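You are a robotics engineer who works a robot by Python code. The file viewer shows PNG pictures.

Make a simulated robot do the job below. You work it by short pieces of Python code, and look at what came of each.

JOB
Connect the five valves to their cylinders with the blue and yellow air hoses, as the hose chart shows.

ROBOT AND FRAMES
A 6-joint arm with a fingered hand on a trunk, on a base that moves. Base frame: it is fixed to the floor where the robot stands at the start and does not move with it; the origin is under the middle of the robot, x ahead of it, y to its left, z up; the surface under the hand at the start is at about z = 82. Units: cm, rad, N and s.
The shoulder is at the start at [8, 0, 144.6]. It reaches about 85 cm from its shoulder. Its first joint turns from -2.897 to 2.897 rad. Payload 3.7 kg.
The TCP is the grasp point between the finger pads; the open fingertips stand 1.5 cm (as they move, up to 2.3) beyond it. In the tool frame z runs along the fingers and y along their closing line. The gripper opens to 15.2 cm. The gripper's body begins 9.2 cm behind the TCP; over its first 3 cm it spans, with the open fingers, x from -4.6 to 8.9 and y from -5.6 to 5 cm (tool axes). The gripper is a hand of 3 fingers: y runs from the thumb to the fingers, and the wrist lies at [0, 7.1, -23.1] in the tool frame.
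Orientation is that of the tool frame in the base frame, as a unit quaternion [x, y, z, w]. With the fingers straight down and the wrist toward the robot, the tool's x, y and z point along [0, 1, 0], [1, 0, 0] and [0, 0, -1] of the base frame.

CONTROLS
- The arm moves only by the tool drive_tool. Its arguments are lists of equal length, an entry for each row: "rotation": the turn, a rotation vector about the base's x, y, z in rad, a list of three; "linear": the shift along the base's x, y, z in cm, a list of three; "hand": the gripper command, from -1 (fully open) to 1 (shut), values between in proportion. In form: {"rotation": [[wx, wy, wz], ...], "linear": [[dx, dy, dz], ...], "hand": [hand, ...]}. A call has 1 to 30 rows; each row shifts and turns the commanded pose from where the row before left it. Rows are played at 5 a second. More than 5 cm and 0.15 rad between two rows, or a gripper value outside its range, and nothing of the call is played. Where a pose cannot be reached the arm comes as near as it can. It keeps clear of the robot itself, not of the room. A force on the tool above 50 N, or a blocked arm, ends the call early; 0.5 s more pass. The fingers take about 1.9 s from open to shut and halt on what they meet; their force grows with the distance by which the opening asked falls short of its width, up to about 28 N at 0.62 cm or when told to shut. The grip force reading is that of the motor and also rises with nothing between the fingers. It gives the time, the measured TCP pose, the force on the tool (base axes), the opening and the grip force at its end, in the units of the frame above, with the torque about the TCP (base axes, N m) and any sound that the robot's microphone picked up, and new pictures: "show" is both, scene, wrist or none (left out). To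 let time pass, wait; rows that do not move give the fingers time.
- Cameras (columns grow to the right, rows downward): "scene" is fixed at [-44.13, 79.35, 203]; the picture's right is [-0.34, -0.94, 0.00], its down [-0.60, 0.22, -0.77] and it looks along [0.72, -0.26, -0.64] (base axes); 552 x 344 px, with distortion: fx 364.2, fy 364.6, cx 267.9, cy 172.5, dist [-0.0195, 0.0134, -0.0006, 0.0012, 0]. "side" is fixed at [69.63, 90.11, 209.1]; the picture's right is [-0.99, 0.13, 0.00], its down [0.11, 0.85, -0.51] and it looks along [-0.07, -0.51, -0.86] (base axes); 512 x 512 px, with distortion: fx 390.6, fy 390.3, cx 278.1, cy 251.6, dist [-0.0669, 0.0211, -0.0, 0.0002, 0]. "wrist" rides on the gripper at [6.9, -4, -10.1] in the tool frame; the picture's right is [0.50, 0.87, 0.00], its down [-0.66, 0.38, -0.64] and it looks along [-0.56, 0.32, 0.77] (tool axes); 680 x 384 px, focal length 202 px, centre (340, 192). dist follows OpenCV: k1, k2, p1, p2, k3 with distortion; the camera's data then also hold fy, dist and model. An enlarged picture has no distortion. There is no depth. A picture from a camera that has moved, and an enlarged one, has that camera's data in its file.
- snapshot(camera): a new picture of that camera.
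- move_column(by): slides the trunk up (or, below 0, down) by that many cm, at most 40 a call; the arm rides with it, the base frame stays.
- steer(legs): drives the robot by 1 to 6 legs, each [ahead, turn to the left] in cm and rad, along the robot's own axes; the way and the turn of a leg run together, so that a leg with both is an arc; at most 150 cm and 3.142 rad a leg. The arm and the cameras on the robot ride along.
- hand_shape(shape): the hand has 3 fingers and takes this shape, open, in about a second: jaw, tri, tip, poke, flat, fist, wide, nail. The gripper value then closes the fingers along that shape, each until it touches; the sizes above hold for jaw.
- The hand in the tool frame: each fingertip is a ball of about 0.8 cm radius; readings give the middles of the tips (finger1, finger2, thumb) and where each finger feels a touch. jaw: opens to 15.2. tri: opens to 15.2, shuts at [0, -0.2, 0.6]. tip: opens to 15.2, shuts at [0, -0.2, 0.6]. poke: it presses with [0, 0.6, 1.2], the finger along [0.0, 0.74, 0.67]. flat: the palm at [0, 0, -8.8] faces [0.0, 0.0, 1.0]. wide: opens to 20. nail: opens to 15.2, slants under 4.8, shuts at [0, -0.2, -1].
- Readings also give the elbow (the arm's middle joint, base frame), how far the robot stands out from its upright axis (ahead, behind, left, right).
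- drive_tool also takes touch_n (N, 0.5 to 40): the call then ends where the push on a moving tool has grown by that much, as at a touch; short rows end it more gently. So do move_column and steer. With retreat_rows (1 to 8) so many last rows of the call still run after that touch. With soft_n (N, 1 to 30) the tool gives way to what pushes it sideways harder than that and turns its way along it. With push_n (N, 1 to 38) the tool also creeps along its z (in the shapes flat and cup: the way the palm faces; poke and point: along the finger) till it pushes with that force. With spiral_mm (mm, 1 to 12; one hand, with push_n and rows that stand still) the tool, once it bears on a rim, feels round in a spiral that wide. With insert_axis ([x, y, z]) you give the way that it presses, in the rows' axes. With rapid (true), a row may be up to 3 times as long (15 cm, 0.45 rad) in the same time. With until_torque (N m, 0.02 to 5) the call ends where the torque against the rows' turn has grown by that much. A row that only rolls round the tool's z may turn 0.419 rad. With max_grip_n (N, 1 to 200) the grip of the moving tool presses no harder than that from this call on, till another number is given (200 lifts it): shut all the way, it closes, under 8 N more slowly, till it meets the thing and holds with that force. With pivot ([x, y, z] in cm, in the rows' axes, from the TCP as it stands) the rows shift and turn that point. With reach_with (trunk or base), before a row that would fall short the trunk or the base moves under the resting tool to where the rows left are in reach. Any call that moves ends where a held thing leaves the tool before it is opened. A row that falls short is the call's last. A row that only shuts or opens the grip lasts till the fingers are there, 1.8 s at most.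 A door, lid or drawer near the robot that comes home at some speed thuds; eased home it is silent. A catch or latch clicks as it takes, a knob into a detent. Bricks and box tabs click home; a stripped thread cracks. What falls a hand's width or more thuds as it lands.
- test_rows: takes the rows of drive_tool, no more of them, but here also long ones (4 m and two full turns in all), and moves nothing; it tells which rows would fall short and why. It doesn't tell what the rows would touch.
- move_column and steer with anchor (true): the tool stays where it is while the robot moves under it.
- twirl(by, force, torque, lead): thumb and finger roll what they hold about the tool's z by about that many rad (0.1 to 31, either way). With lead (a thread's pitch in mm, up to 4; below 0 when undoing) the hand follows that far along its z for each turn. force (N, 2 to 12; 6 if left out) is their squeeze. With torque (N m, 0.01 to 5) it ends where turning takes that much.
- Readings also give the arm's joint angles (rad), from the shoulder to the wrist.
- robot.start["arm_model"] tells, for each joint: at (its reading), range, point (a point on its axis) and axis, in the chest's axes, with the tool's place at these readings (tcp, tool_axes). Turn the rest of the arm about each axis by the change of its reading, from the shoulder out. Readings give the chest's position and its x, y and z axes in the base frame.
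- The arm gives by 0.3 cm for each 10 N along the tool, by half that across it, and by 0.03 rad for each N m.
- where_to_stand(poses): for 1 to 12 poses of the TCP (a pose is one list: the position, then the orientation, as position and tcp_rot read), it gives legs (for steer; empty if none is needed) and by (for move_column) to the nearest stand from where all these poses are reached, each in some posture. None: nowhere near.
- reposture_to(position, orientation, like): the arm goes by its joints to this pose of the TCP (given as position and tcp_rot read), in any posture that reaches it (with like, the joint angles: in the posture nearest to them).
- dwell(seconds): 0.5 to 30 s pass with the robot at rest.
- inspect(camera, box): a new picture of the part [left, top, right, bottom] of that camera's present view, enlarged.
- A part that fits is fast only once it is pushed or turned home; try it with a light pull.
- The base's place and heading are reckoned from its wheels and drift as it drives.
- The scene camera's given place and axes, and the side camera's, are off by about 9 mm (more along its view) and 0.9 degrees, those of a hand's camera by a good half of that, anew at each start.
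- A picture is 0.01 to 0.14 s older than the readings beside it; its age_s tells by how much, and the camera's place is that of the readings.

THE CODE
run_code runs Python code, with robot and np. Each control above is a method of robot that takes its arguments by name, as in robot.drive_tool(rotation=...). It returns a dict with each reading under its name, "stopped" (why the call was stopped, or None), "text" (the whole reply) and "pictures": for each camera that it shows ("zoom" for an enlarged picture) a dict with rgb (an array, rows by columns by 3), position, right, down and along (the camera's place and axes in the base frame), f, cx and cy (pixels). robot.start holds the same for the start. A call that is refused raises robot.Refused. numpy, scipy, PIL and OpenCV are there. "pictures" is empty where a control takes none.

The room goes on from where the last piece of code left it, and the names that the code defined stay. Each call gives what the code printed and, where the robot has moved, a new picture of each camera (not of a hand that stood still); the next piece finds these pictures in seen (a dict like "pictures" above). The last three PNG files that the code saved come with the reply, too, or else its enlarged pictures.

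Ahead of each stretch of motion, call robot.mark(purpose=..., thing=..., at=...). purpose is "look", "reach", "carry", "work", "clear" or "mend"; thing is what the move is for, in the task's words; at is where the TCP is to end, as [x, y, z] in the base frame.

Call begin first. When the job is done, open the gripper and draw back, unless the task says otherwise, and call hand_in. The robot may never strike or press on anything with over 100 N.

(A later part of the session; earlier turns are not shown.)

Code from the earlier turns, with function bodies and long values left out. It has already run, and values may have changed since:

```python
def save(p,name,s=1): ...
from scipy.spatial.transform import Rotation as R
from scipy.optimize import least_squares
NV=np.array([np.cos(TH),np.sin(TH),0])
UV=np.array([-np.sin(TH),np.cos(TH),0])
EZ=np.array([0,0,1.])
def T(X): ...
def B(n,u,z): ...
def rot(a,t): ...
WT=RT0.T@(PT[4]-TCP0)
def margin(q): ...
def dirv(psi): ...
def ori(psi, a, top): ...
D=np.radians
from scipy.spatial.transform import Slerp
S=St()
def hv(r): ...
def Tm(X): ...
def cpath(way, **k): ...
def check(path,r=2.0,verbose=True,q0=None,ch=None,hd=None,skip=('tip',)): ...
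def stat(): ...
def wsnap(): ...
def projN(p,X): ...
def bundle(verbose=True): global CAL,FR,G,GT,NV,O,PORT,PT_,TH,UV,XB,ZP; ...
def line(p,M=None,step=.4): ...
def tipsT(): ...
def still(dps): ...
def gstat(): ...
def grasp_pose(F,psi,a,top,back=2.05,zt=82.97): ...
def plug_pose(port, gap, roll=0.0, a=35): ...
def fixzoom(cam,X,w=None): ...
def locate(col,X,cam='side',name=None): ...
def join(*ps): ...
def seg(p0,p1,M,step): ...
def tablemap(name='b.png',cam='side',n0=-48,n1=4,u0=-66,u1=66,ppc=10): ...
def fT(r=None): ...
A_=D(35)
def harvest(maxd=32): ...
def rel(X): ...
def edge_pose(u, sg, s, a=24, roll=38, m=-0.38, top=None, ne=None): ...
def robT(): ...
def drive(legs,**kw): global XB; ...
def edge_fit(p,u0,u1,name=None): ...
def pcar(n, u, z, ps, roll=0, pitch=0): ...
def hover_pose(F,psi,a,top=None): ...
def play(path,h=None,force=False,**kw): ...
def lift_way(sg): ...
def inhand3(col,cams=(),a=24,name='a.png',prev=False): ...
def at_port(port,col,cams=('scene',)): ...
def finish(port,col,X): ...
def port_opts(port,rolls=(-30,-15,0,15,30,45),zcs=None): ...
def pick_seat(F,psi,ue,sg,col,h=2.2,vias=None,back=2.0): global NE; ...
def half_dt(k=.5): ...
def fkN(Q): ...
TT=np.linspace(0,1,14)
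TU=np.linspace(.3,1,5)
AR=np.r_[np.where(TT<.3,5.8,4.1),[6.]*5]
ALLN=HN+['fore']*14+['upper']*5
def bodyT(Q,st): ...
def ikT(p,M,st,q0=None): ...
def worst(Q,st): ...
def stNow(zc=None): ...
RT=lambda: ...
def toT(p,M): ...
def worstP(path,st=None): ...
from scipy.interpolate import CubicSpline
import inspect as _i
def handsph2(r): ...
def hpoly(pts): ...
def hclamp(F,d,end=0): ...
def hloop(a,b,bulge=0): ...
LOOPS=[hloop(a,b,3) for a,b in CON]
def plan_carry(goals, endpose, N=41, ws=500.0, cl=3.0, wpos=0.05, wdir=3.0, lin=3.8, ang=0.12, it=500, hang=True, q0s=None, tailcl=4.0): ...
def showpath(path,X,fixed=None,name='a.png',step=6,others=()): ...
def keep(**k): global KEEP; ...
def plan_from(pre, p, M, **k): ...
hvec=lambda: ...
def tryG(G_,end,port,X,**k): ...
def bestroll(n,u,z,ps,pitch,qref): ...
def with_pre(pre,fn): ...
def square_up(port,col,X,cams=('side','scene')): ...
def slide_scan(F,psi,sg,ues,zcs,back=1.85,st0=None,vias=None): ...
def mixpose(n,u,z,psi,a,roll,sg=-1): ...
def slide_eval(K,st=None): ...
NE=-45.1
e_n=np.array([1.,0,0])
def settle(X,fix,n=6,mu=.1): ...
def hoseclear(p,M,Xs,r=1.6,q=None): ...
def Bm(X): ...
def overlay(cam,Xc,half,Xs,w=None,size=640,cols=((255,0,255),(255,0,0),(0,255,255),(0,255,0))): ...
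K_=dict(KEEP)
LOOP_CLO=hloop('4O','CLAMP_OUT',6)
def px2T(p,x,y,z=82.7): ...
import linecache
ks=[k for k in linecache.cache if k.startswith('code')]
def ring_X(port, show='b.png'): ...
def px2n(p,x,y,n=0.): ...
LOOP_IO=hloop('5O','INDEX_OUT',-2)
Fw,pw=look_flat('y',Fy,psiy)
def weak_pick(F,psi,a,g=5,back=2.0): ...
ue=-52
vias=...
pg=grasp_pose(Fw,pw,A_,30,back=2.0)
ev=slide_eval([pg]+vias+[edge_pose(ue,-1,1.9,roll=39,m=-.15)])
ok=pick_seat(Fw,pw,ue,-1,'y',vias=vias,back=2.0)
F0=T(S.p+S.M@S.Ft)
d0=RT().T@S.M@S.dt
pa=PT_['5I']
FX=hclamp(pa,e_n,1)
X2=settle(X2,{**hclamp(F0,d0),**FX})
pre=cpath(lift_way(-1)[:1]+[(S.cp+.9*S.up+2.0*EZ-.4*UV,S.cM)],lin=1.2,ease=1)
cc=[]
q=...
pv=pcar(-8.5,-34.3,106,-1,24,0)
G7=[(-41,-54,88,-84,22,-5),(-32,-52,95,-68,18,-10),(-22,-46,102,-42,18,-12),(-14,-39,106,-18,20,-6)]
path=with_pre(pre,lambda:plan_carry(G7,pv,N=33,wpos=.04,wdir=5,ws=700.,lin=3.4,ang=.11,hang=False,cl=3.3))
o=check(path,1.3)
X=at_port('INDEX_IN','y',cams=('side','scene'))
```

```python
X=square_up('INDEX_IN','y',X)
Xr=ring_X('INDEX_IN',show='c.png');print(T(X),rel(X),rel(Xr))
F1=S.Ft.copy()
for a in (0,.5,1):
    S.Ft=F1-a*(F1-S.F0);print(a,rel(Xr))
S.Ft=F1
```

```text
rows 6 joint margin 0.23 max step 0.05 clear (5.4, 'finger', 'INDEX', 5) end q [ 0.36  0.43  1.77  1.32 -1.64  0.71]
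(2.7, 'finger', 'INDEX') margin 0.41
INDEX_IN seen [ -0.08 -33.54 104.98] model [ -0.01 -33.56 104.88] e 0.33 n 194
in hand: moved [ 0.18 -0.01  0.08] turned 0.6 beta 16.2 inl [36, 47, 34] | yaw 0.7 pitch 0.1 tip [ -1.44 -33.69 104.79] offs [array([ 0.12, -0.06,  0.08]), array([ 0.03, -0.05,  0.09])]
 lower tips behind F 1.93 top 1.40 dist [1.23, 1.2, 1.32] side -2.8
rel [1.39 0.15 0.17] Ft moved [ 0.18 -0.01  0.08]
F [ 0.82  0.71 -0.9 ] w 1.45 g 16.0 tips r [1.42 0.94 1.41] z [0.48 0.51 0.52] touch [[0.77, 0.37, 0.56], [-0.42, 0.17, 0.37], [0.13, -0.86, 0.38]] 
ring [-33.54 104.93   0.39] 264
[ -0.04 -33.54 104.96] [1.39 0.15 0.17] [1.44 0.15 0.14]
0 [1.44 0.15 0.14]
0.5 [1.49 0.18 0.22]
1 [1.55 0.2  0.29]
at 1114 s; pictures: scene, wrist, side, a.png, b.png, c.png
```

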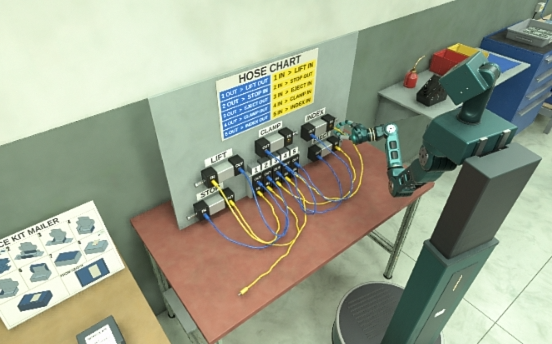

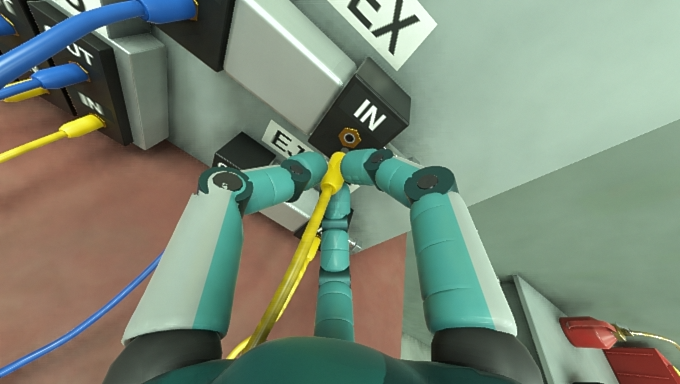

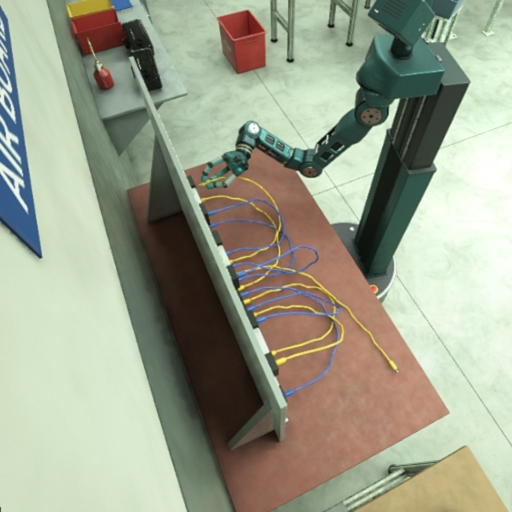

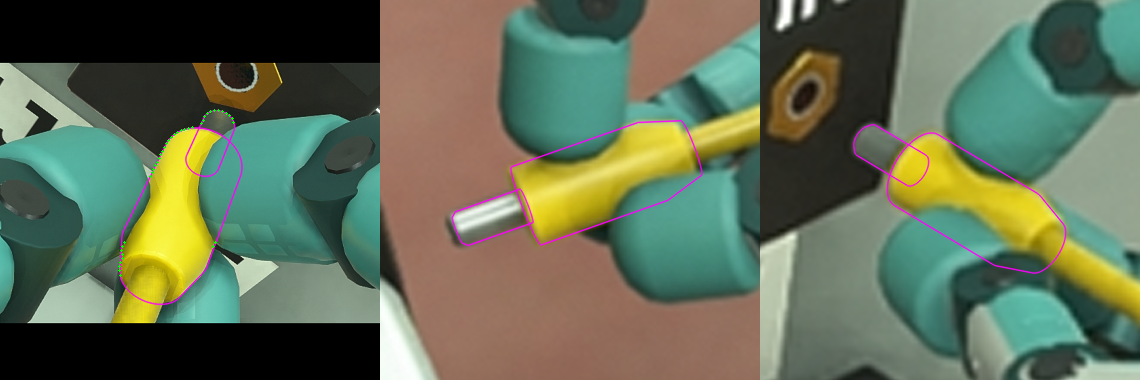

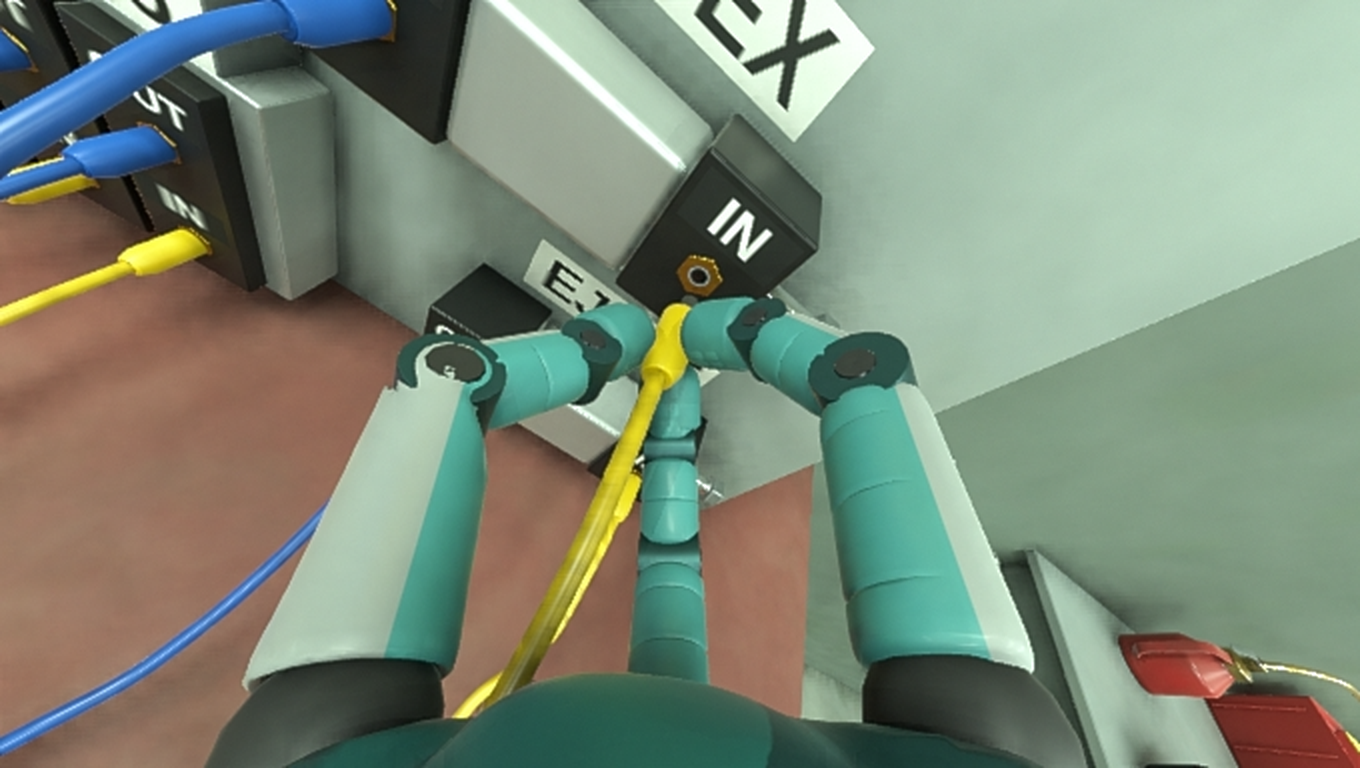

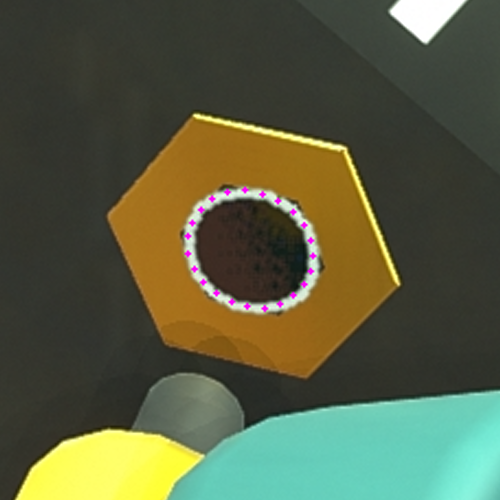

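```python
S.Ft=S.Ft-.3*(S.Ft-S.F0); X=(X+Xr)/2; ok=finish('INDEX_IN','y',X);print(ok)
```

```text
entered 0.31, stopped False F [-4.23  0.85  0.  ] w 1.52 g 16.3 tips r [1.42 0.94 1.41] z [0.42 0.51 0.52] touch [[0.76, 0.36, 0.56], [-0.43, 0.15, 0.43], [0.14, -0.73, 0.34]] 
HEARD snap
 push 1.00 moved 0.61 [-10.7   0.   -0.8] snap
F [-10.67   0.03  -0.8 ] w 1.57 g 24.0 tips r [1.42 0.98 1.35] z [0.42 0.36 0.41] touch [[0.84, 0.47, 0.58], [-0.3, 0.19, 0.32], [0.11, -0.78, 0.28]] 
pull [ 8.2 -0.4  1.5] moved -0.02
F [-0.4  -0.31 -0.5 ] w 2.81 g 0.0 tips r [2.18 2.22 2.1 ] z [0.58 0.57 0.66] touch None 
gap 0.31 yaw -0.2 pitch 1.3 inl [86]
19 seated
True
at 1122 s; pictures: scene, wrist, side, a.png, c.png
```

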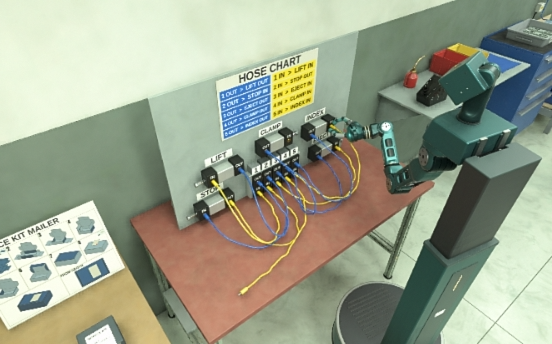

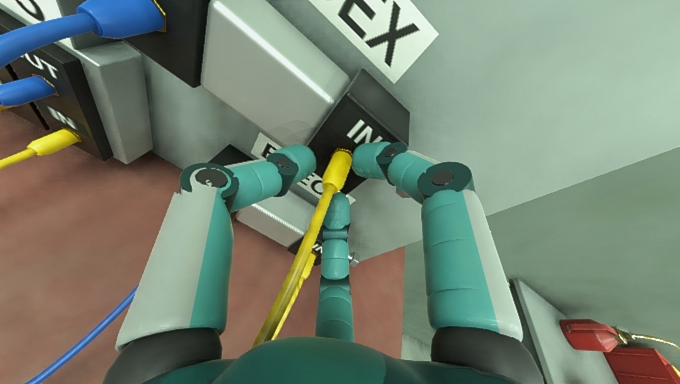

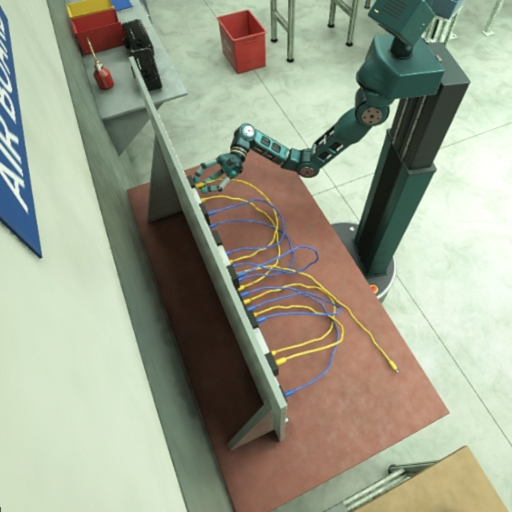

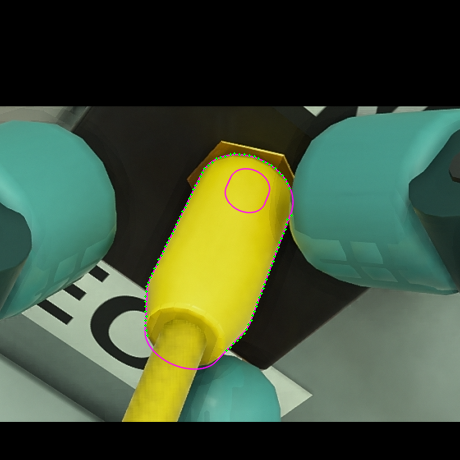

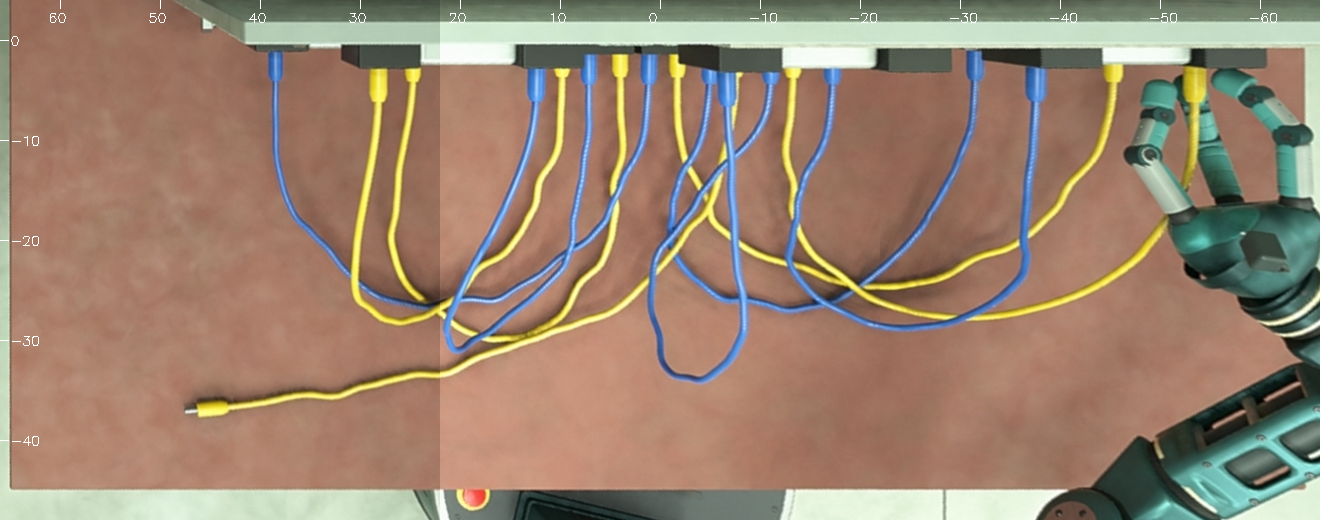

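```python
Fy,psiy,im1=locate('y',B(-36.8,46,82.7),name='a.png')
pg=grasp_pose(Fy,psiy,A_,30,back=2.0);q=ikT(*toT(*pg),stNow());print(q,None if q is None else (margin(q),worst(q,stNow())))
for ue in (32,35,37):
    pe_=edge_pose(ue,1,1.9,roll=39,m=-.15);q=ikT(*toT(*pe_),stNow());print(ue,q,None if q is None else (margin(q),worst(q,stNow())))
    pe_=edge_pose(ue,1,.05,roll=39,m=-.33);q=ikT(*toT(*pe_),stNow());print(ue,q,None if q is None else (margin(q),worst(q,stNow())))
port_opts('CLAMP_IN',rolls=(-15,0,15,30),zcs=(128,))
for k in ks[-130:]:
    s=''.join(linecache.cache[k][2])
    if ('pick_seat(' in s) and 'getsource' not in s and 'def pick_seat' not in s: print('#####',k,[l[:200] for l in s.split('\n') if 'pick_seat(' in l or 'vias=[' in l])
```

```text
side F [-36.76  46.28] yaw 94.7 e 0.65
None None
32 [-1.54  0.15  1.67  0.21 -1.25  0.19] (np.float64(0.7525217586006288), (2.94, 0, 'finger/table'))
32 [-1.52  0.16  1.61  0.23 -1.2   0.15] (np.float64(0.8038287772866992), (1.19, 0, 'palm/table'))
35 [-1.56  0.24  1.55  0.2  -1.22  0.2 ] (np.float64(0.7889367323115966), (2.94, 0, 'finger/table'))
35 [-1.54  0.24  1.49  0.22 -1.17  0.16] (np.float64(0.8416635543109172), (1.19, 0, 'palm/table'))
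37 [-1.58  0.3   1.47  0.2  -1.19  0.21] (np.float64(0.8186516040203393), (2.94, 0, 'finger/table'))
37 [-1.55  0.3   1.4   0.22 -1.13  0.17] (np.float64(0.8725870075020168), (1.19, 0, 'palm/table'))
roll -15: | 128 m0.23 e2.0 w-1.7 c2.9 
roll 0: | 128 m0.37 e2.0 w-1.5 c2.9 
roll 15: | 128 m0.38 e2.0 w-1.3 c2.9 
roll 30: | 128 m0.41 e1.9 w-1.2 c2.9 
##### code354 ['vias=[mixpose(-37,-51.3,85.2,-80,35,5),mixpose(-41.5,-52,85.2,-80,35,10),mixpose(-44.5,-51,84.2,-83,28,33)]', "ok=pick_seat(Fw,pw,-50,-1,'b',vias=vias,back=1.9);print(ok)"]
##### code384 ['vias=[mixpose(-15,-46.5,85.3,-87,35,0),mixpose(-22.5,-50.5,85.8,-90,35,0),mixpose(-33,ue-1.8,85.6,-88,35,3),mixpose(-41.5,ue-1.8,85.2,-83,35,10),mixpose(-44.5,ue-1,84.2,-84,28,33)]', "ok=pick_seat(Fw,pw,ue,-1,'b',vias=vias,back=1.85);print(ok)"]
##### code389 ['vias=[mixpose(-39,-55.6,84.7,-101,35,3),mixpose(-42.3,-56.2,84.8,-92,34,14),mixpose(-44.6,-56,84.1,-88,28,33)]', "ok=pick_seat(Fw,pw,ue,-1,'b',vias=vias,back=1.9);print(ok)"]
at 1122 s; pictures: a.png
```

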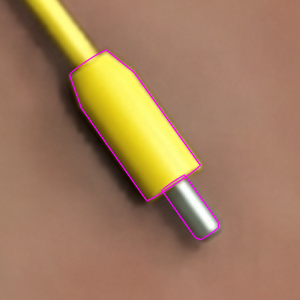

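```python
print(stNow(),robT())
st0=stNow();rb=robT()
pe_=edge_pose(36,1,.05,roll=39,m=-.33);pc1=plug_pose('CLAMP_IN',-1.25,D(0),18);pc2=plug_pose('CLAMP_IN',7,D(0),18);phv=hover_pose(Fy,psiy,A_)
def ev(st):
    o=[]
    for k in (phv,pg,pe_,pc2,pc1):
        q=ikT(*toT(*k),st);o.append('  far       ' if q is None else 'm%.2f e%.2f c%.1f'%(margin(q),q[2],worst(q,st)[0]))
    return ' | '.join(o)
for zc in(128,122,116):
    print(zc,ev((st0[0],st0[1],st0[2],zc)))
```

```text
(np.float64(-66.88459684770552), np.float64(-19.928618134561656), np.float64(-13.537019667294816), np.float64(127.92)) (np.float64(-66.98412980133035), np.float64(-20.13978913432894), np.float64(-13.537019667294816))
128   far        |   far        | m0.86 e1.44 c1.2 | m0.22 e2.35 c5.0 | m0.47 e2.03 c0.5
122 m0.45 e0.48 c-0.8 |   far        | m0.65 e1.64 c1.2 | m0.12 e2.40 c5.0 | m0.30 e2.08 c0.5
116 m0.33 e0.77 c-0.8 | m0.45 e0.49 c-1.5 | m0.44 e1.79 c1.2 | m-0.07 e2.42 c1.4 | m0.14 e2.09 c-1.1
at 1122 s; pictures: none, as the robot has not moved
```

```python
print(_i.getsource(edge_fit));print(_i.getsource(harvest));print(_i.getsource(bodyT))
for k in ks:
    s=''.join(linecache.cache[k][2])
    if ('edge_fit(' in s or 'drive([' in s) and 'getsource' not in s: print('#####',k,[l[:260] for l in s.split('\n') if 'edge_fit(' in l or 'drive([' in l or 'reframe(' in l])
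print(S.r['text'][-900:])
for h in(40,55,70,85):
    for d in(8,14,20):
        st=(st0[0]+d*np.cos(D(h)),st0[1]+d*np.sin(D(h)),h,128);print(h,d,np.round(st[:2]),ev(st))
```

```text
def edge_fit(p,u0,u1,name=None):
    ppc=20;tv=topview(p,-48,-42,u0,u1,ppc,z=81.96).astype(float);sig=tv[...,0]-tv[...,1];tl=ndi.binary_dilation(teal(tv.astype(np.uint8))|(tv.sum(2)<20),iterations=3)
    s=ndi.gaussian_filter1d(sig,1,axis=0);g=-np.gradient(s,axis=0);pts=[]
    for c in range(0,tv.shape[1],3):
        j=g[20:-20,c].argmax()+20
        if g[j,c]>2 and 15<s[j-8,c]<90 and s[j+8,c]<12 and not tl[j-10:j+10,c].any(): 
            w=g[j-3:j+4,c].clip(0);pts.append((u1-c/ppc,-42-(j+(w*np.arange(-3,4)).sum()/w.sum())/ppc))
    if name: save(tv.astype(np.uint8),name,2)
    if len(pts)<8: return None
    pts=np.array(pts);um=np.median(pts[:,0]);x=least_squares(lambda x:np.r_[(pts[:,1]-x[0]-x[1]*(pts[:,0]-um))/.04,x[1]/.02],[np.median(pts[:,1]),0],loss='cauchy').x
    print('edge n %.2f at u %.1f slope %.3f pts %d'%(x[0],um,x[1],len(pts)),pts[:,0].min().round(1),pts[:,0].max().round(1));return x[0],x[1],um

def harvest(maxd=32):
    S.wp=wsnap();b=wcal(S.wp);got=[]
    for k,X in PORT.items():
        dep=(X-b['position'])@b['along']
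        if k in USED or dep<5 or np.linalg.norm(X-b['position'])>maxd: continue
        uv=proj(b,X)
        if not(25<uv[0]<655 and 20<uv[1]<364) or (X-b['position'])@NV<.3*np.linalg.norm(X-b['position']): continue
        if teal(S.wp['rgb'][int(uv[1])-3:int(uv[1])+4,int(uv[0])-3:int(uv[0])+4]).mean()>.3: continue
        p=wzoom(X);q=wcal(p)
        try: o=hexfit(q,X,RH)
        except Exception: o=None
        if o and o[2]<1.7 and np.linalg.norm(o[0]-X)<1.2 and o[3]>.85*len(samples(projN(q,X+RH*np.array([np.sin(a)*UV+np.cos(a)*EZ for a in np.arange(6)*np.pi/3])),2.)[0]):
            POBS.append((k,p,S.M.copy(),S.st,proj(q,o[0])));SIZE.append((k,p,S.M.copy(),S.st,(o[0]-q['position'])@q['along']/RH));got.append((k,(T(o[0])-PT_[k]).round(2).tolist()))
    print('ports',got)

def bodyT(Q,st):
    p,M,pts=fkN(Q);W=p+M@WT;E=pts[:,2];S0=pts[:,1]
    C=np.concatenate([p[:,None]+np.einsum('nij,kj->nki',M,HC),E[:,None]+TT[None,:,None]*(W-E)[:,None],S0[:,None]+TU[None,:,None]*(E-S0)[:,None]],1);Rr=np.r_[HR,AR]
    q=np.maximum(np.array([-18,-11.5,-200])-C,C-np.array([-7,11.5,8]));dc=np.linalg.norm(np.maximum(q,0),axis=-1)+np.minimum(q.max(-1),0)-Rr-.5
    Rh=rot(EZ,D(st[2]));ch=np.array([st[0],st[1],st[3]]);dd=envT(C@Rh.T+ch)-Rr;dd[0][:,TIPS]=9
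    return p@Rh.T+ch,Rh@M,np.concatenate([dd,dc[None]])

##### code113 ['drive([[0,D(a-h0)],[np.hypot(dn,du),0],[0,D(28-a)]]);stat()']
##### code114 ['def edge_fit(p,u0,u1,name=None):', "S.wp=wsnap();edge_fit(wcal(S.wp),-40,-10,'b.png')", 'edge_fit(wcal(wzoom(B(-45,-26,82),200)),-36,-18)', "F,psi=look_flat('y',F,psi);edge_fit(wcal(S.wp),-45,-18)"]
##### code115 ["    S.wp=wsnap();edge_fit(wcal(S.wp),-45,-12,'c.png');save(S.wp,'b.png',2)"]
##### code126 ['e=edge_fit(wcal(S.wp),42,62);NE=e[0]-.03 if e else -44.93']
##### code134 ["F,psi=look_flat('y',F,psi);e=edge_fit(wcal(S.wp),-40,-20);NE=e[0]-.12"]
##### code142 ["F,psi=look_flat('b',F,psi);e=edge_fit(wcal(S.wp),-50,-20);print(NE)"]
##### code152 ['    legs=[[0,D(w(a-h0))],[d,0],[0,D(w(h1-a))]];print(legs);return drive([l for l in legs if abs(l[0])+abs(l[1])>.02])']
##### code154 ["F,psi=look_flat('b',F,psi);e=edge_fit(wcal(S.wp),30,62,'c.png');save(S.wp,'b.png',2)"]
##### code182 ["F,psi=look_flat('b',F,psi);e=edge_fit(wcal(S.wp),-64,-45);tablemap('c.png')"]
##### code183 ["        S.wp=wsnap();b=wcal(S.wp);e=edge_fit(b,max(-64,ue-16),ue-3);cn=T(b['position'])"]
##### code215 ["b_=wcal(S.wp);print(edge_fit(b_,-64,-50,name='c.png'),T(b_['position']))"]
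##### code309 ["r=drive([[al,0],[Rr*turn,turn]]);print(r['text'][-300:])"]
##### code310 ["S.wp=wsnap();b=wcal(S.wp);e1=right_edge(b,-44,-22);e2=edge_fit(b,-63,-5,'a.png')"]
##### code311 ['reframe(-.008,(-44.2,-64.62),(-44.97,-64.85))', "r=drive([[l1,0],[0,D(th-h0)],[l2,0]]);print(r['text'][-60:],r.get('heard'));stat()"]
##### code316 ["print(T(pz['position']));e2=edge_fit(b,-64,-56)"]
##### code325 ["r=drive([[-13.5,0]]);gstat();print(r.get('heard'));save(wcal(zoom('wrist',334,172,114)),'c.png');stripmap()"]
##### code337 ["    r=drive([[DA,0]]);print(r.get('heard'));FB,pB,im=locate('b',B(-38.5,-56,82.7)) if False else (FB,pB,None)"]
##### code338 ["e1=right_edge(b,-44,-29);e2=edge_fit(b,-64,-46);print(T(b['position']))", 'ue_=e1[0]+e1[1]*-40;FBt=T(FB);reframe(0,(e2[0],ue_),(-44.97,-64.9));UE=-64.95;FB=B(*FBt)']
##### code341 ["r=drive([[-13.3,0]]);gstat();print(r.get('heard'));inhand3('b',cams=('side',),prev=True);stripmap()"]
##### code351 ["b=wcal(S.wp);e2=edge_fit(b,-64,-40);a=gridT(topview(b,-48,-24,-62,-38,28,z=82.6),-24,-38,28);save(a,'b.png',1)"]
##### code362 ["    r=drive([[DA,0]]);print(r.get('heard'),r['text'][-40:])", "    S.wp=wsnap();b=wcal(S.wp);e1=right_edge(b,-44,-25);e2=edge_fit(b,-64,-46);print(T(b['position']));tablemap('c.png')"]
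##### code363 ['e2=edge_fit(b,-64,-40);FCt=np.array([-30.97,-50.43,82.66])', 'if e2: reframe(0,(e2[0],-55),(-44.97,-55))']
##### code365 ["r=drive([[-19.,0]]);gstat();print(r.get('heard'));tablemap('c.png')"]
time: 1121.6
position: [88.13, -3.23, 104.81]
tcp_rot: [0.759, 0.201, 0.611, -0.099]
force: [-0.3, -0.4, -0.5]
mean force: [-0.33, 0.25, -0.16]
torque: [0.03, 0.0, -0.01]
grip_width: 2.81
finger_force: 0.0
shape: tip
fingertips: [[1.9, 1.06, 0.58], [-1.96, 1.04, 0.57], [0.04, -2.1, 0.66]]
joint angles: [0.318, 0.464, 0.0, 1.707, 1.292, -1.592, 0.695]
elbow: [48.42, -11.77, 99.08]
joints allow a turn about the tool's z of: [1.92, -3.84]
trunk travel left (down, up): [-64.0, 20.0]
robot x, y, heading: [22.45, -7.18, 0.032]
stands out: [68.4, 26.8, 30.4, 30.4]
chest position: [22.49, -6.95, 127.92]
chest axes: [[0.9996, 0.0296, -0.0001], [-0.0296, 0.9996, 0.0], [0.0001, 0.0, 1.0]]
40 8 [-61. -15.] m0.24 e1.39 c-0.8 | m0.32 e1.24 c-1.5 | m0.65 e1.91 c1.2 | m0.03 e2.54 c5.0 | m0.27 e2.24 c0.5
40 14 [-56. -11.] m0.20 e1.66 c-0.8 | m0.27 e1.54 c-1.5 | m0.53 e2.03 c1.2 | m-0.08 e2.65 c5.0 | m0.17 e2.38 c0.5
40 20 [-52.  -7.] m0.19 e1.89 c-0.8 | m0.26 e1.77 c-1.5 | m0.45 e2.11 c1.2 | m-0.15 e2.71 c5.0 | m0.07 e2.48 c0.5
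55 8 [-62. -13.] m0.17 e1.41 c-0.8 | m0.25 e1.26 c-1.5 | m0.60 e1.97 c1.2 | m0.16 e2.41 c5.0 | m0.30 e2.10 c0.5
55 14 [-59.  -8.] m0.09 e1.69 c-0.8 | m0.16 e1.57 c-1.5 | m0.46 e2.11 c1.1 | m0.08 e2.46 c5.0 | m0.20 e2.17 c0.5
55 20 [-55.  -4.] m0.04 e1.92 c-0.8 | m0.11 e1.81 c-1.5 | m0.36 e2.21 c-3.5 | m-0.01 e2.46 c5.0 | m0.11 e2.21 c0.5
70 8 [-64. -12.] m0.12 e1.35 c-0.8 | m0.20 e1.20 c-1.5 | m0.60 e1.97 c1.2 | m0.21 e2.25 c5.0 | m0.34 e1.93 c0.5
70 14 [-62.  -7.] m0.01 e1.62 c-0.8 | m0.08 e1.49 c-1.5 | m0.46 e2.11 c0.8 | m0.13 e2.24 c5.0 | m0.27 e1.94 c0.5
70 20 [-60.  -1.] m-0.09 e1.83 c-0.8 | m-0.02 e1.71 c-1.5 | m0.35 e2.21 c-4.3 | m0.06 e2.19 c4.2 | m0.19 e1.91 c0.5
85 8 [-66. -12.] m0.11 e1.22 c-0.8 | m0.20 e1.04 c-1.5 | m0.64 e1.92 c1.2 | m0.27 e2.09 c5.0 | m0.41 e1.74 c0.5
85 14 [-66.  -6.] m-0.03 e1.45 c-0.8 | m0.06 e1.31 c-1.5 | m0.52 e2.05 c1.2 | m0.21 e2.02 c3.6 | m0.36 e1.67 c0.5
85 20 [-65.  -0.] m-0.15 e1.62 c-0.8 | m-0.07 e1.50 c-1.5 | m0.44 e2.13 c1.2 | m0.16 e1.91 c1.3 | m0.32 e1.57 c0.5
at 1122 s; pictures: none, as the robot has not moved
```

```python
K_['loopL']=([-29,1,70],[0,33,92]);K_['loopL2']=([-23,33,70],[0,40,90]);K_['io3']=([-26,-37,70],[0,-30,104]);keep(**K_)
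def arc_st(d,h,zc=128):
    tn=D(h-st0[2]);c=d*np.sinc(tn/2/np.pi);a=D(st0[2])+tn/2;return (st0[0]+c*np.cos(a),st0[1]+c*np.sin(a),h,zc)
pc1=plug_pose('CLAMP_IN',-1.25,D(0),18)
for h in(35,45,55,65):
    for d in(0,4,8):
        st=arc_st(d,h);print(h,d,np.round(st[:2]),ev(st))
```

```text
35 0 [-67. -20.] m0.40 e0.83 c2.8 | m0.45 e0.48 c1.0 | m0.78 e1.68 c1.2 | m0.22 e2.34 c5.0 | m0.42 e2.02 c0.5
35 4 [-63. -19.] m0.36 e1.06 c2.8 | m0.46 e0.86 c1.0 | m0.79 e1.75 c1.2 | m0.08 e2.48 c5.0 | m0.35 e2.17 c0.5
35 8 [-59. -18.] m0.34 e1.24 c2.0 | m0.43 e1.07 c1.0 | m0.77 e1.79 c1.2 | m-0.05 e2.61 c5.0 | m0.25 e2.32 c0.5
45 0 [-67. -20.] m0.37 e0.86 c2.8 | m0.51 e0.55 c1.0 | m0.76 e1.71 c1.2 | m0.26 e2.31 c5.0 | m0.42 e1.98 c0.5
45 4 [-63. -19.] m0.32 e1.11 c2.8 | m0.42 e0.91 c1.0 | m0.77 e1.78 c1.2 | m0.12 e2.44 c5.0 | m0.35 e2.13 c0.5
45 8 [-60. -18.] m0.30 e1.29 c2.3 | m0.39 e1.13 c1.0 | m0.72 e1.84 c1.2 | m-0.01 e2.57 c5.0 | m0.29 e2.27 c0.5
55 0 [-67. -20.] m0.35 e0.86 c2.8 | m0.49 e0.56 c1.0 | m0.75 e1.72 c1.2 | m0.30 e2.27 c5.0 | m0.43 e1.93 c0.5
55 4 [-63. -19.] m0.29 e1.12 c2.8 | m0.39 e0.93 c1.0 | m0.76 e1.81 c1.2 | m0.17 e2.40 c5.0 | m0.36 e2.08 c0.5
55 8 [-60. -17.] m0.26 e1.32 c2.8 | m0.35 e1.16 c1.0 | m0.69 e1.88 c1.2 | m0.05 e2.52 c5.0 | m0.29 e2.22 c0.5
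65 0 [-67. -20.] m0.34 e0.84 c2.8 | m0.48 e0.52 c1.0 | m0.73 e1.72 c1.2 | m0.31 e2.22 c5.0 | m0.45 e1.88 c0.5
65 4 [-64. -18.] m0.27 e1.12 c2.8 | m0.37 e0.93 c1.0 | m0.74 e1.82 c1.2 | m0.22 e2.34 c5.0 | m0.37 e2.02 c0.5
65 8 [-60. -17.] m0.23 e1.32 c2.8 | m0.31 e1.17 c1.0 | m0.66 e1.90 c1.2 | m0.11 e2.46 c5.0 | m0.31 e2.15 c0.5
at 1122 s; pictures: none, as the robot has not moved
```

```python
HC,HR,HN=handsph2(2.2)
LOOP_II=hloop('5I','INDEX_IN',-2);ALLL=list(LOOPS)+[LOOP_CLO,LOOP_IO,LOOP_II]
K_['clo']=([-20,3,70],[0,11,108]);K_['clo2']=([-33,0,70],[0,14,100]);keep(**K_)
def sweep(q):
    return min(worst(q,arc_st(3.5*t,st0[2]+(55-st0[2])*t)) for t in np.linspace(0,1,15))
qh=ikT(*toT(*phv),arc_st(3.5,55));print('hover q',qh,'now',S.q)
out=[]
for n_ in(-12,-16,-20):
  for z_ in(113,117):
    for a in(25,40,55):
      for hd in(-10,15):
        for ro in(0,20):
            M=rot(dirv(D(hd)),D(ro))@ori(D(hd),D(a),30);p=B(n_,-31,z_);q=ikT(*toT(p,M),st0)
            if q is None or margin(q)<.15: continue
            out.append((round(np.linalg.norm(q-S.q)+np.linalg.norm(q-qh),2),n_,z_,a,hd,ro,q.round(2),round(margin(q),2),sweep(q)))
out.sort(key=lambda t:t[0])
for o in out[:25]: print(o)
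```

```text
hover q [ 0.03  0.62  1.1   0.8  -1.71  0.15] now [ 0.32  0.46  1.71  1.29 -1.59  0.69]
at 1122 s; pictures: none, as the robot has not moved
```

```python
out=[]
for n_ in(-9,-12,-16,-20):
 for u_ in(-31,-42):
  for z_ in(111,115):
    for a in(0,10,25,40):
      for hd in(-40,-20,0,20,40):
        for ro in(0,20,40):
            M=rot(dirv(D(hd)),D(ro))@ori(D(hd),D(a),30);p=B(n_,u_,z_);q=ikT(*toT(p,M),st0)
            if q is None or margin(q)<.12: continue
            out.append([round(np.linalg.norm(q-S.q)+np.linalg.norm(q-qh),2),n_,u_,z_,a,hd,ro,q.round(2),round(margin(q),2)])
out.sort(key=lambda t:t[0]);print(len(out));k=0
for o in out:
    s_=sweep(o[7])
    if s_[0]>2.5: print(o,s_);k+=1
    if k>14: break
```

```text
286
[np.float64(2.01), -9, -31, 115, 0, 0, 0, array([ 0.28,  0.36,  2.28,  1.05, -1.66,  0.7 ]), np.float64(0.29)] (2.93, 0, 'finger/clo')
[np.float64(2.17), -16, -42, 115, 0, 0, 0, array([ 0.68,  0.4 ,  2.2 ,  1.38, -1.84,  0.59]), np.float64(0.17)] (2.84, 0, 'finger/clo')
[np.float64(2.18), -9, -31, 115, 10, 0, 0, array([ 0.26,  0.49,  2.28,  1.04, -1.87,  0.91]), np.float64(0.14)] (2.57, 0, 'fore/clo2')
[np.float64(2.22), -12, -31, 115, 0, 0, 0, array([ 0.33,  0.31,  2.37,  1.1 , -1.71,  0.73]), np.float64(0.19)] (2.61, 0, 'finger/clo')
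[np.float64(2.26), -12, -42, 115, 0, -20, 0, array([ 0.42,  0.33,  2.34,  0.87, -1.6 ,  0.78]), np.float64(0.23)] (2.71, 0, 'palm/clo')
[np.float64(2.41), -12, -42, 115, 10, -20, 0, array([ 0.41,  0.46,  2.34,  0.87, -1.83,  0.98]), np.float64(0.18)] (3.11, 0, 'fore/clo2')
[np.float64(2.71), -20, -31, 115, 0, 20, 20, array([ 0.64,  0.3 ,  2.26,  1.8 , -1.85,  0.86]), np.float64(0.16)] (3.37, 0, 'finger/clo')
[np.float64(2.75), -9, -31, 115, 0, -20, 0, array([ 0.03,  0.29,  2.42,  0.51, -1.52,  0.94]), np.float64(0.15)] (2.92, 0, 'finger/clo')
[np.float64(2.76), -16, -31, 115, 10, 0, 20, array([ 0.46,  0.34,  2.43,  1.39, -1.75,  1.17]), np.float64(0.13)] (2.8, 0, 'finger/clo')
[np.float64(2.85), -9, -31, 115, 10, -20, 0, array([ 0.03,  0.43,  2.42,  0.53, -1.79,  1.11]), np.float64(0.14)] (3.63, 0, 'finger/clo')
[np.float64(2.93), -20, -31, 115, 0, 20, 40, array([ 0.64,  0.24,  2.22,  1.91, -1.69,  1.06]), np.float64(0.31)] (3.48, 0, 'finger/clo')
[np.float64(2.94), -9, -42, 115, 10, -40, 0, array([ 0.11,  0.47,  2.31,  0.29, -1.7 ,  1.16]), np.float64(0.26)] (3.06, 0, 'fore/clo2')
[np.float64(3.06), -12, -42, 115, 10, -40, 0, array([ 0.15,  0.43,  2.42,  0.33, -1.76,  1.17]), np.float64(0.15)] (3.67, 0, 'finger/clo')
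[np.float64(3.06), -20, -31, 115, 10, 20, 40, array([ 0.63,  0.37,  2.16,  1.95, -1.81,  1.23]), np.float64(0.2)] (3.71, 0, 'finger/clo')
[np.float64(3.12), -16, -31, 115, 25, 0, 40, array([ 0.52,  0.45,  2.25,  1.66, -1.74,  1.51]), np.float64(0.27)] (2.75, 0, 'fore/clo2')
at 1122 s; pictures: none, as the robot has not moved
```

```python
P0=B(-10.5,-34,115.5);M0=rot(dirv(D(-2)),D(6))@ori(D(-2),D(3),30)
q0_=ikT(*toT(P0,M0),st0);print(q0_,margin(q0_),sweep(q0_))
sl=Slerp([0,1],R.from_matrix([S.cM,M0]))
path=cpath([(S.cp-2.2*NV+2.2*EZ-1.0*UV,S.cM),(S.cp-5.2*NV+5.6*EZ-1.6*UV,sl(.3).as_matrix()),(P0,M0)],lin=2.2,ang=.08,ease=2);o=check(path,2.2)
q=S.q
for i,(p,M) in enumerate(zip(*path)):
    q=ikT(*toT(p,M),stNow(),q);print(i,T(p).round(0),q.round(2),[o[:2] for o in hoseclear(p,M,[LOOP_IO,LOOP_II],r=2.2,q=q)])
# hose clearance along the base's arc
def hc_st(q,st,Xs):
    p,M,pts=fkN(q[None]);W=p+M@WT;E=pts[:,2];S0=pts[:,1]
    C=np.concatenate([p[:,None]+np.einsum('nij,kj->nki',M,HC),E[:,None]+TT[None,:,None]*(W-E)[:,None],S0[:,None]+TU[None,:,None]*(E-S0)[:,None]],1)[0];Rr=np.r_[HR,AR]
    C=C@rot(EZ,D(st[2])).T+[st[0],st[1],st[3]];Xa=np.vstack(Xs);dd=np.linalg.norm(Xa[:,None]-C[None],axis=2)-Rr-.3;i,j=np.unravel_index(dd.argmin(),dd.shape);return round(float(dd.min()),1),ALLN[j],Xa[i].round(0).tolist()
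print(min(hc_st(q0_,arc_st(3.5*t,st0[2]+(55-st0[2])*t),ALLL) for t in np.linspace(0,1,25)))
print(LOOP_CLO[::3].round(0).tolist())
Xc=B(-16,3,97)
save(np.hstack([overlay('side',Xc,20,[LOOP_CLO],w=150),overlay('scene',Xc,20,[LOOP_CLO],w=150)]),'a.png')
```

```text
[ 0.38  0.39  2.28  1.15 -1.7   0.83] 0.284554226585628 (3.16, 0, 'finger/clo')
rows 9 joint margin 0.28 max step 0.10 clear (3.5, 'finger', 'INDEX', 0) end q [ 0.38  0.39  2.28  1.15 -1.7   0.83]
0 [ -3. -34. 105.] [ 0.33  0.47  1.73  1.3  -1.61  0.71] [(6.0, 'finger'), (0.9, 'tip')]
1 [ -4. -34. 106.] [ 0.35  0.47  1.77  1.32 -1.64  0.75] [(6.8, 'finger'), (0.7, 'tip')]
2 [ -5. -35. 108.] [ 0.38  0.46  1.85  1.32 -1.67  0.79] [(7.9, 'finger'), (1.7, 'tip')]
3 [ -7. -35. 109.] [ 0.4   0.44  1.94  1.31 -1.69  0.82] [(9.0, 'finger'), (3.4, 'tip')]
4 [ -8. -35. 111.] [ 0.4   0.43  2.04  1.29 -1.7   0.84] [(9.9, 'finger'), (5.1, 'tip')]
5 [ -9. -35. 113.] [ 0.4   0.41  2.13  1.25 -1.7   0.84] [(10.6, 'finger'), (6.8, 'tip')]
6 [-10. -34. 114.] [ 0.39  0.4   2.21  1.2  -1.71  0.84] [(11.4, 'finger'), (8.5, 'tip')]
7 [-10. -34. 115.] [ 0.38  0.4   2.26  1.17 -1.7   0.84] [(11.8, 'finger'), (9.5, 'tip')]
8 [-10. -34. 116.] [ 0.38  0.39  2.28  1.15 -1.7   0.83] [(12.0, 'finger'), (10.0, 'tip')]
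(8.0, 'finger', [-8.0, -22.0, 103.0])
[[0.0, -6.0, 92.0], [-8.0, -6.0, 90.0], [-15.0, -5.0, 85.0], [-22.0, -0.0, 82.0], [-24.0, 7.0, 85.0], [-22.0, 11.0, 92.0], [-17.0, 11.0, 99.0], [-11.0, 8.0, 104.0], [-3.0, 7.0, 108.0]]
at 1122 s; pictures: a.png
```

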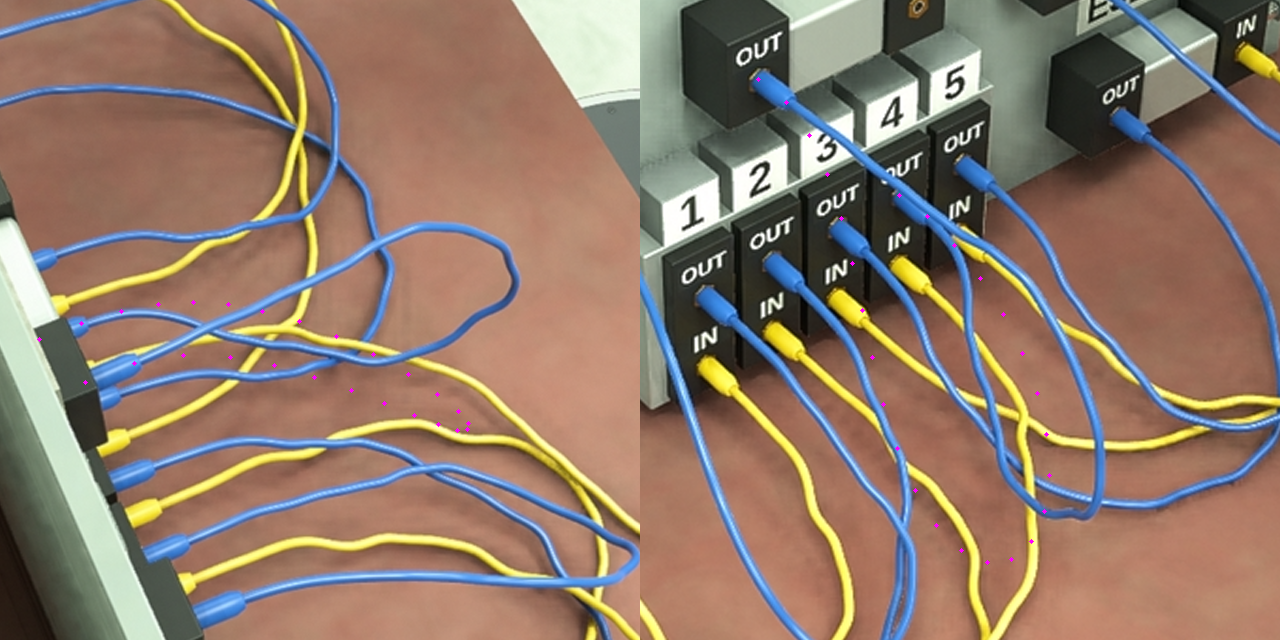

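```python
def crop_proj(cam,Xc,half,w,size=640):
    p=fixzoom(cam,Xc,w);c=projN(p,np.array([Xc]))[0];ppc=p['f']/((Xc-p['position'])@p['along']);s=size/(2*half*ppc)
    return lambda X:(projN(p,Bm(X))-c)*s+size/2
pr1=crop_proj('side',Xc,20,150);pr2=crop_proj('scene',Xc,20,150)
def dens(P):
    P=np.array(P,float);s=np.r_[0,np.cumsum(np.linalg.norm(np.diff(P,axis=0),axis=1))];return CubicSpline(s,P)(np.linspace(0,s[-1],500))
c1=dens([(40,340),(80,325),(120,316),(170,316),(220,335),(300,345),(380,360),(420,352),(475,320),(512,290),(510,260),(470,232),(420,228),(350,260),(260,308),(170,345),(85,382)])
c2=dens([(260,196),(300,228),(322,260),(328,320),(345,380),(358,430),(380,490),(410,513),(445,515),(458,490),(462,440),(440,380),(400,310),(350,255),(290,218),(230,170),(170,118),(120,80)])
X0=hpoly([PT_['4O'],[-8,-5,91],[-17,0,89],[-25,3,87],[-31,3,92],[-28,3,100],[-18,5,105],[-8,6.3,107.3],PT_['CLAMP_OUT']]);l_=72.5/25
def res(x):
    X=np.vstack([X0[:1],x.reshape(-1,3),X0[-1:]]);r=[]
    for pr,c in((pr1,c1),(pr2,c2)):
        uv=pr(X[1:-1]);j=np.linalg.norm(uv[:,None]-c[None],axis=2).argmin(1);t=np.gradient(c,axis=0)[j];t/=np.linalg.norm(t,axis=1)[:,None];e=uv-c[j];r.append((e[:,0]*t[:,1]-e[:,1]*t[:,0])/4)
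    return np.concatenate(r+[(np.linalg.norm(np.diff(X,axis=0),axis=1)-l_)/.1,np.diff(X,3,axis=0).ravel()/.5])
s=least_squares(res,X0[1:-1].ravel(),loss='soft_l1');LOOP_CLO=np.vstack([X0[:1],s.x.reshape(-1,3),X0[-1:]]);print(s.cost,LOOP_CLO[::2].round(0).tolist())
save(np.hstack([overlay('side',Xc,20,[LOOP_CLO],w=150),overlay('scene',Xc,20,[LOOP_CLO],w=150)]),'a.png')
ALLL=list(LOOPS)+[LOOP_CLO,LOOP_IO,LOOP_II]
print(min(hc_st(q0_,arc_st(3.5*t,st0[2]+(55-st0[2])*t),[LOOP_CLO]) for t in np.linspace(0,1,25)))
```

```text
8.022930344871925 [[0.0, -6.0, 92.0], [-6.0, -5.0, 92.0], [-11.0, -3.0, 90.0], [-15.0, -0.0, 88.0], [-20.0, 2.0, 86.0], [-26.0, 3.0, 88.0], [-29.0, 4.0, 92.0], [-29.0, 3.0, 98.0], [-25.0, 3.0, 102.0], [-20.0, 4.0, 105.0], [-14.0, 5.0, 106.0], [-9.0, 6.0, 107.0], [-3.0, 6.0, 108.0]]
(5.4, 'finger', [-14.0, 5.0, 106.0])
at 1122 s; pictures: a.png
```

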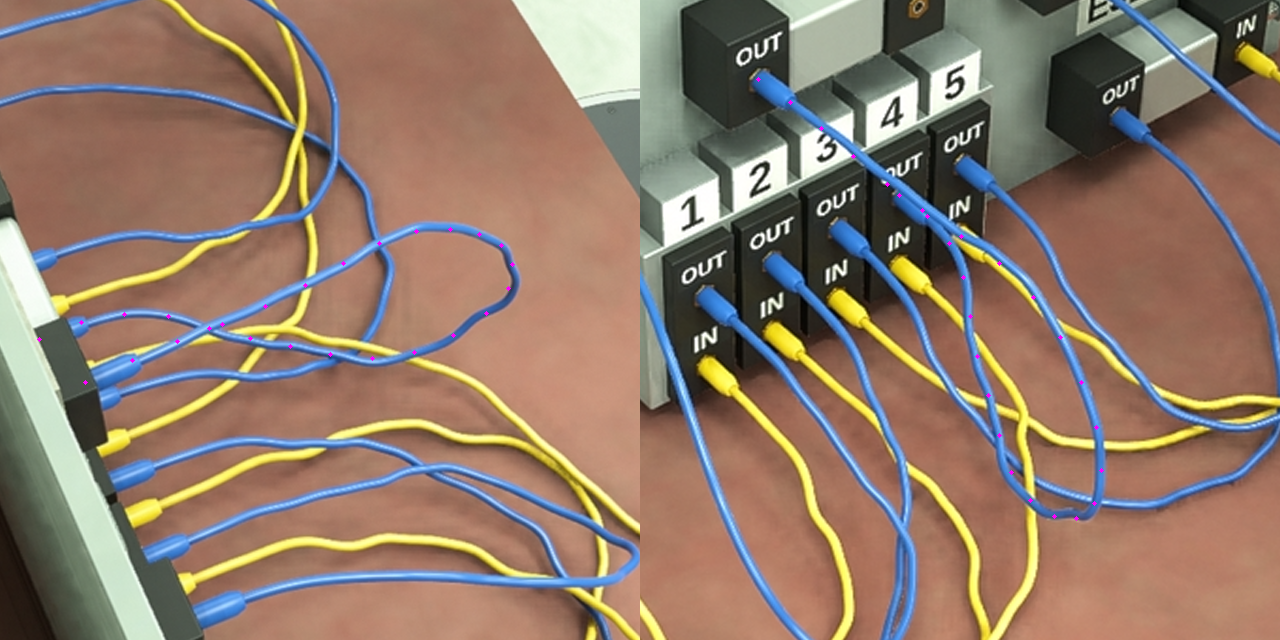

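```python
K_['clo']=([-22,1,70],[0,8,107.5]);K_['clo2']=([-30,1,70],[0,6,103]);keep(**K_)
robot.mark(purpose='clear',thing='yellow hose in INDEX IN',at=P0.tolist())
r=play(path);gstat()
robot.mark(purpose='reach',thing='yellow hose',at=phv[0].tolist())
r=drive([[3.5,D(55-robT()[2])]]);print(r.get('heard'),r['stopped']);stat()
S.wp=wsnap();save(S.wp,'b.png',2);tablemap('c.png')
```

```text
F [ 0.6  -0.47  0.8 ] w 2.79 g 0.1 tips r [2.18 2.22 2.1 ] z [0.58 0.57 0.66] touch None 
robot [-63.9 -19.   55.2]
None None
T [-30.31  28.33 115.49] err [0. 0. 0.] 0.000 F [ 0.51 -0.04  0.  ] q [ 0.38  0.39  2.29  1.15 -1.71  0.84] zc 127.91 tips r [2.18 2.22 2.1 ] z [0.58 0.57 0.66] grip 0.0
at 1127 s; pictures: scene, wrist, side, b.png, c.png
```

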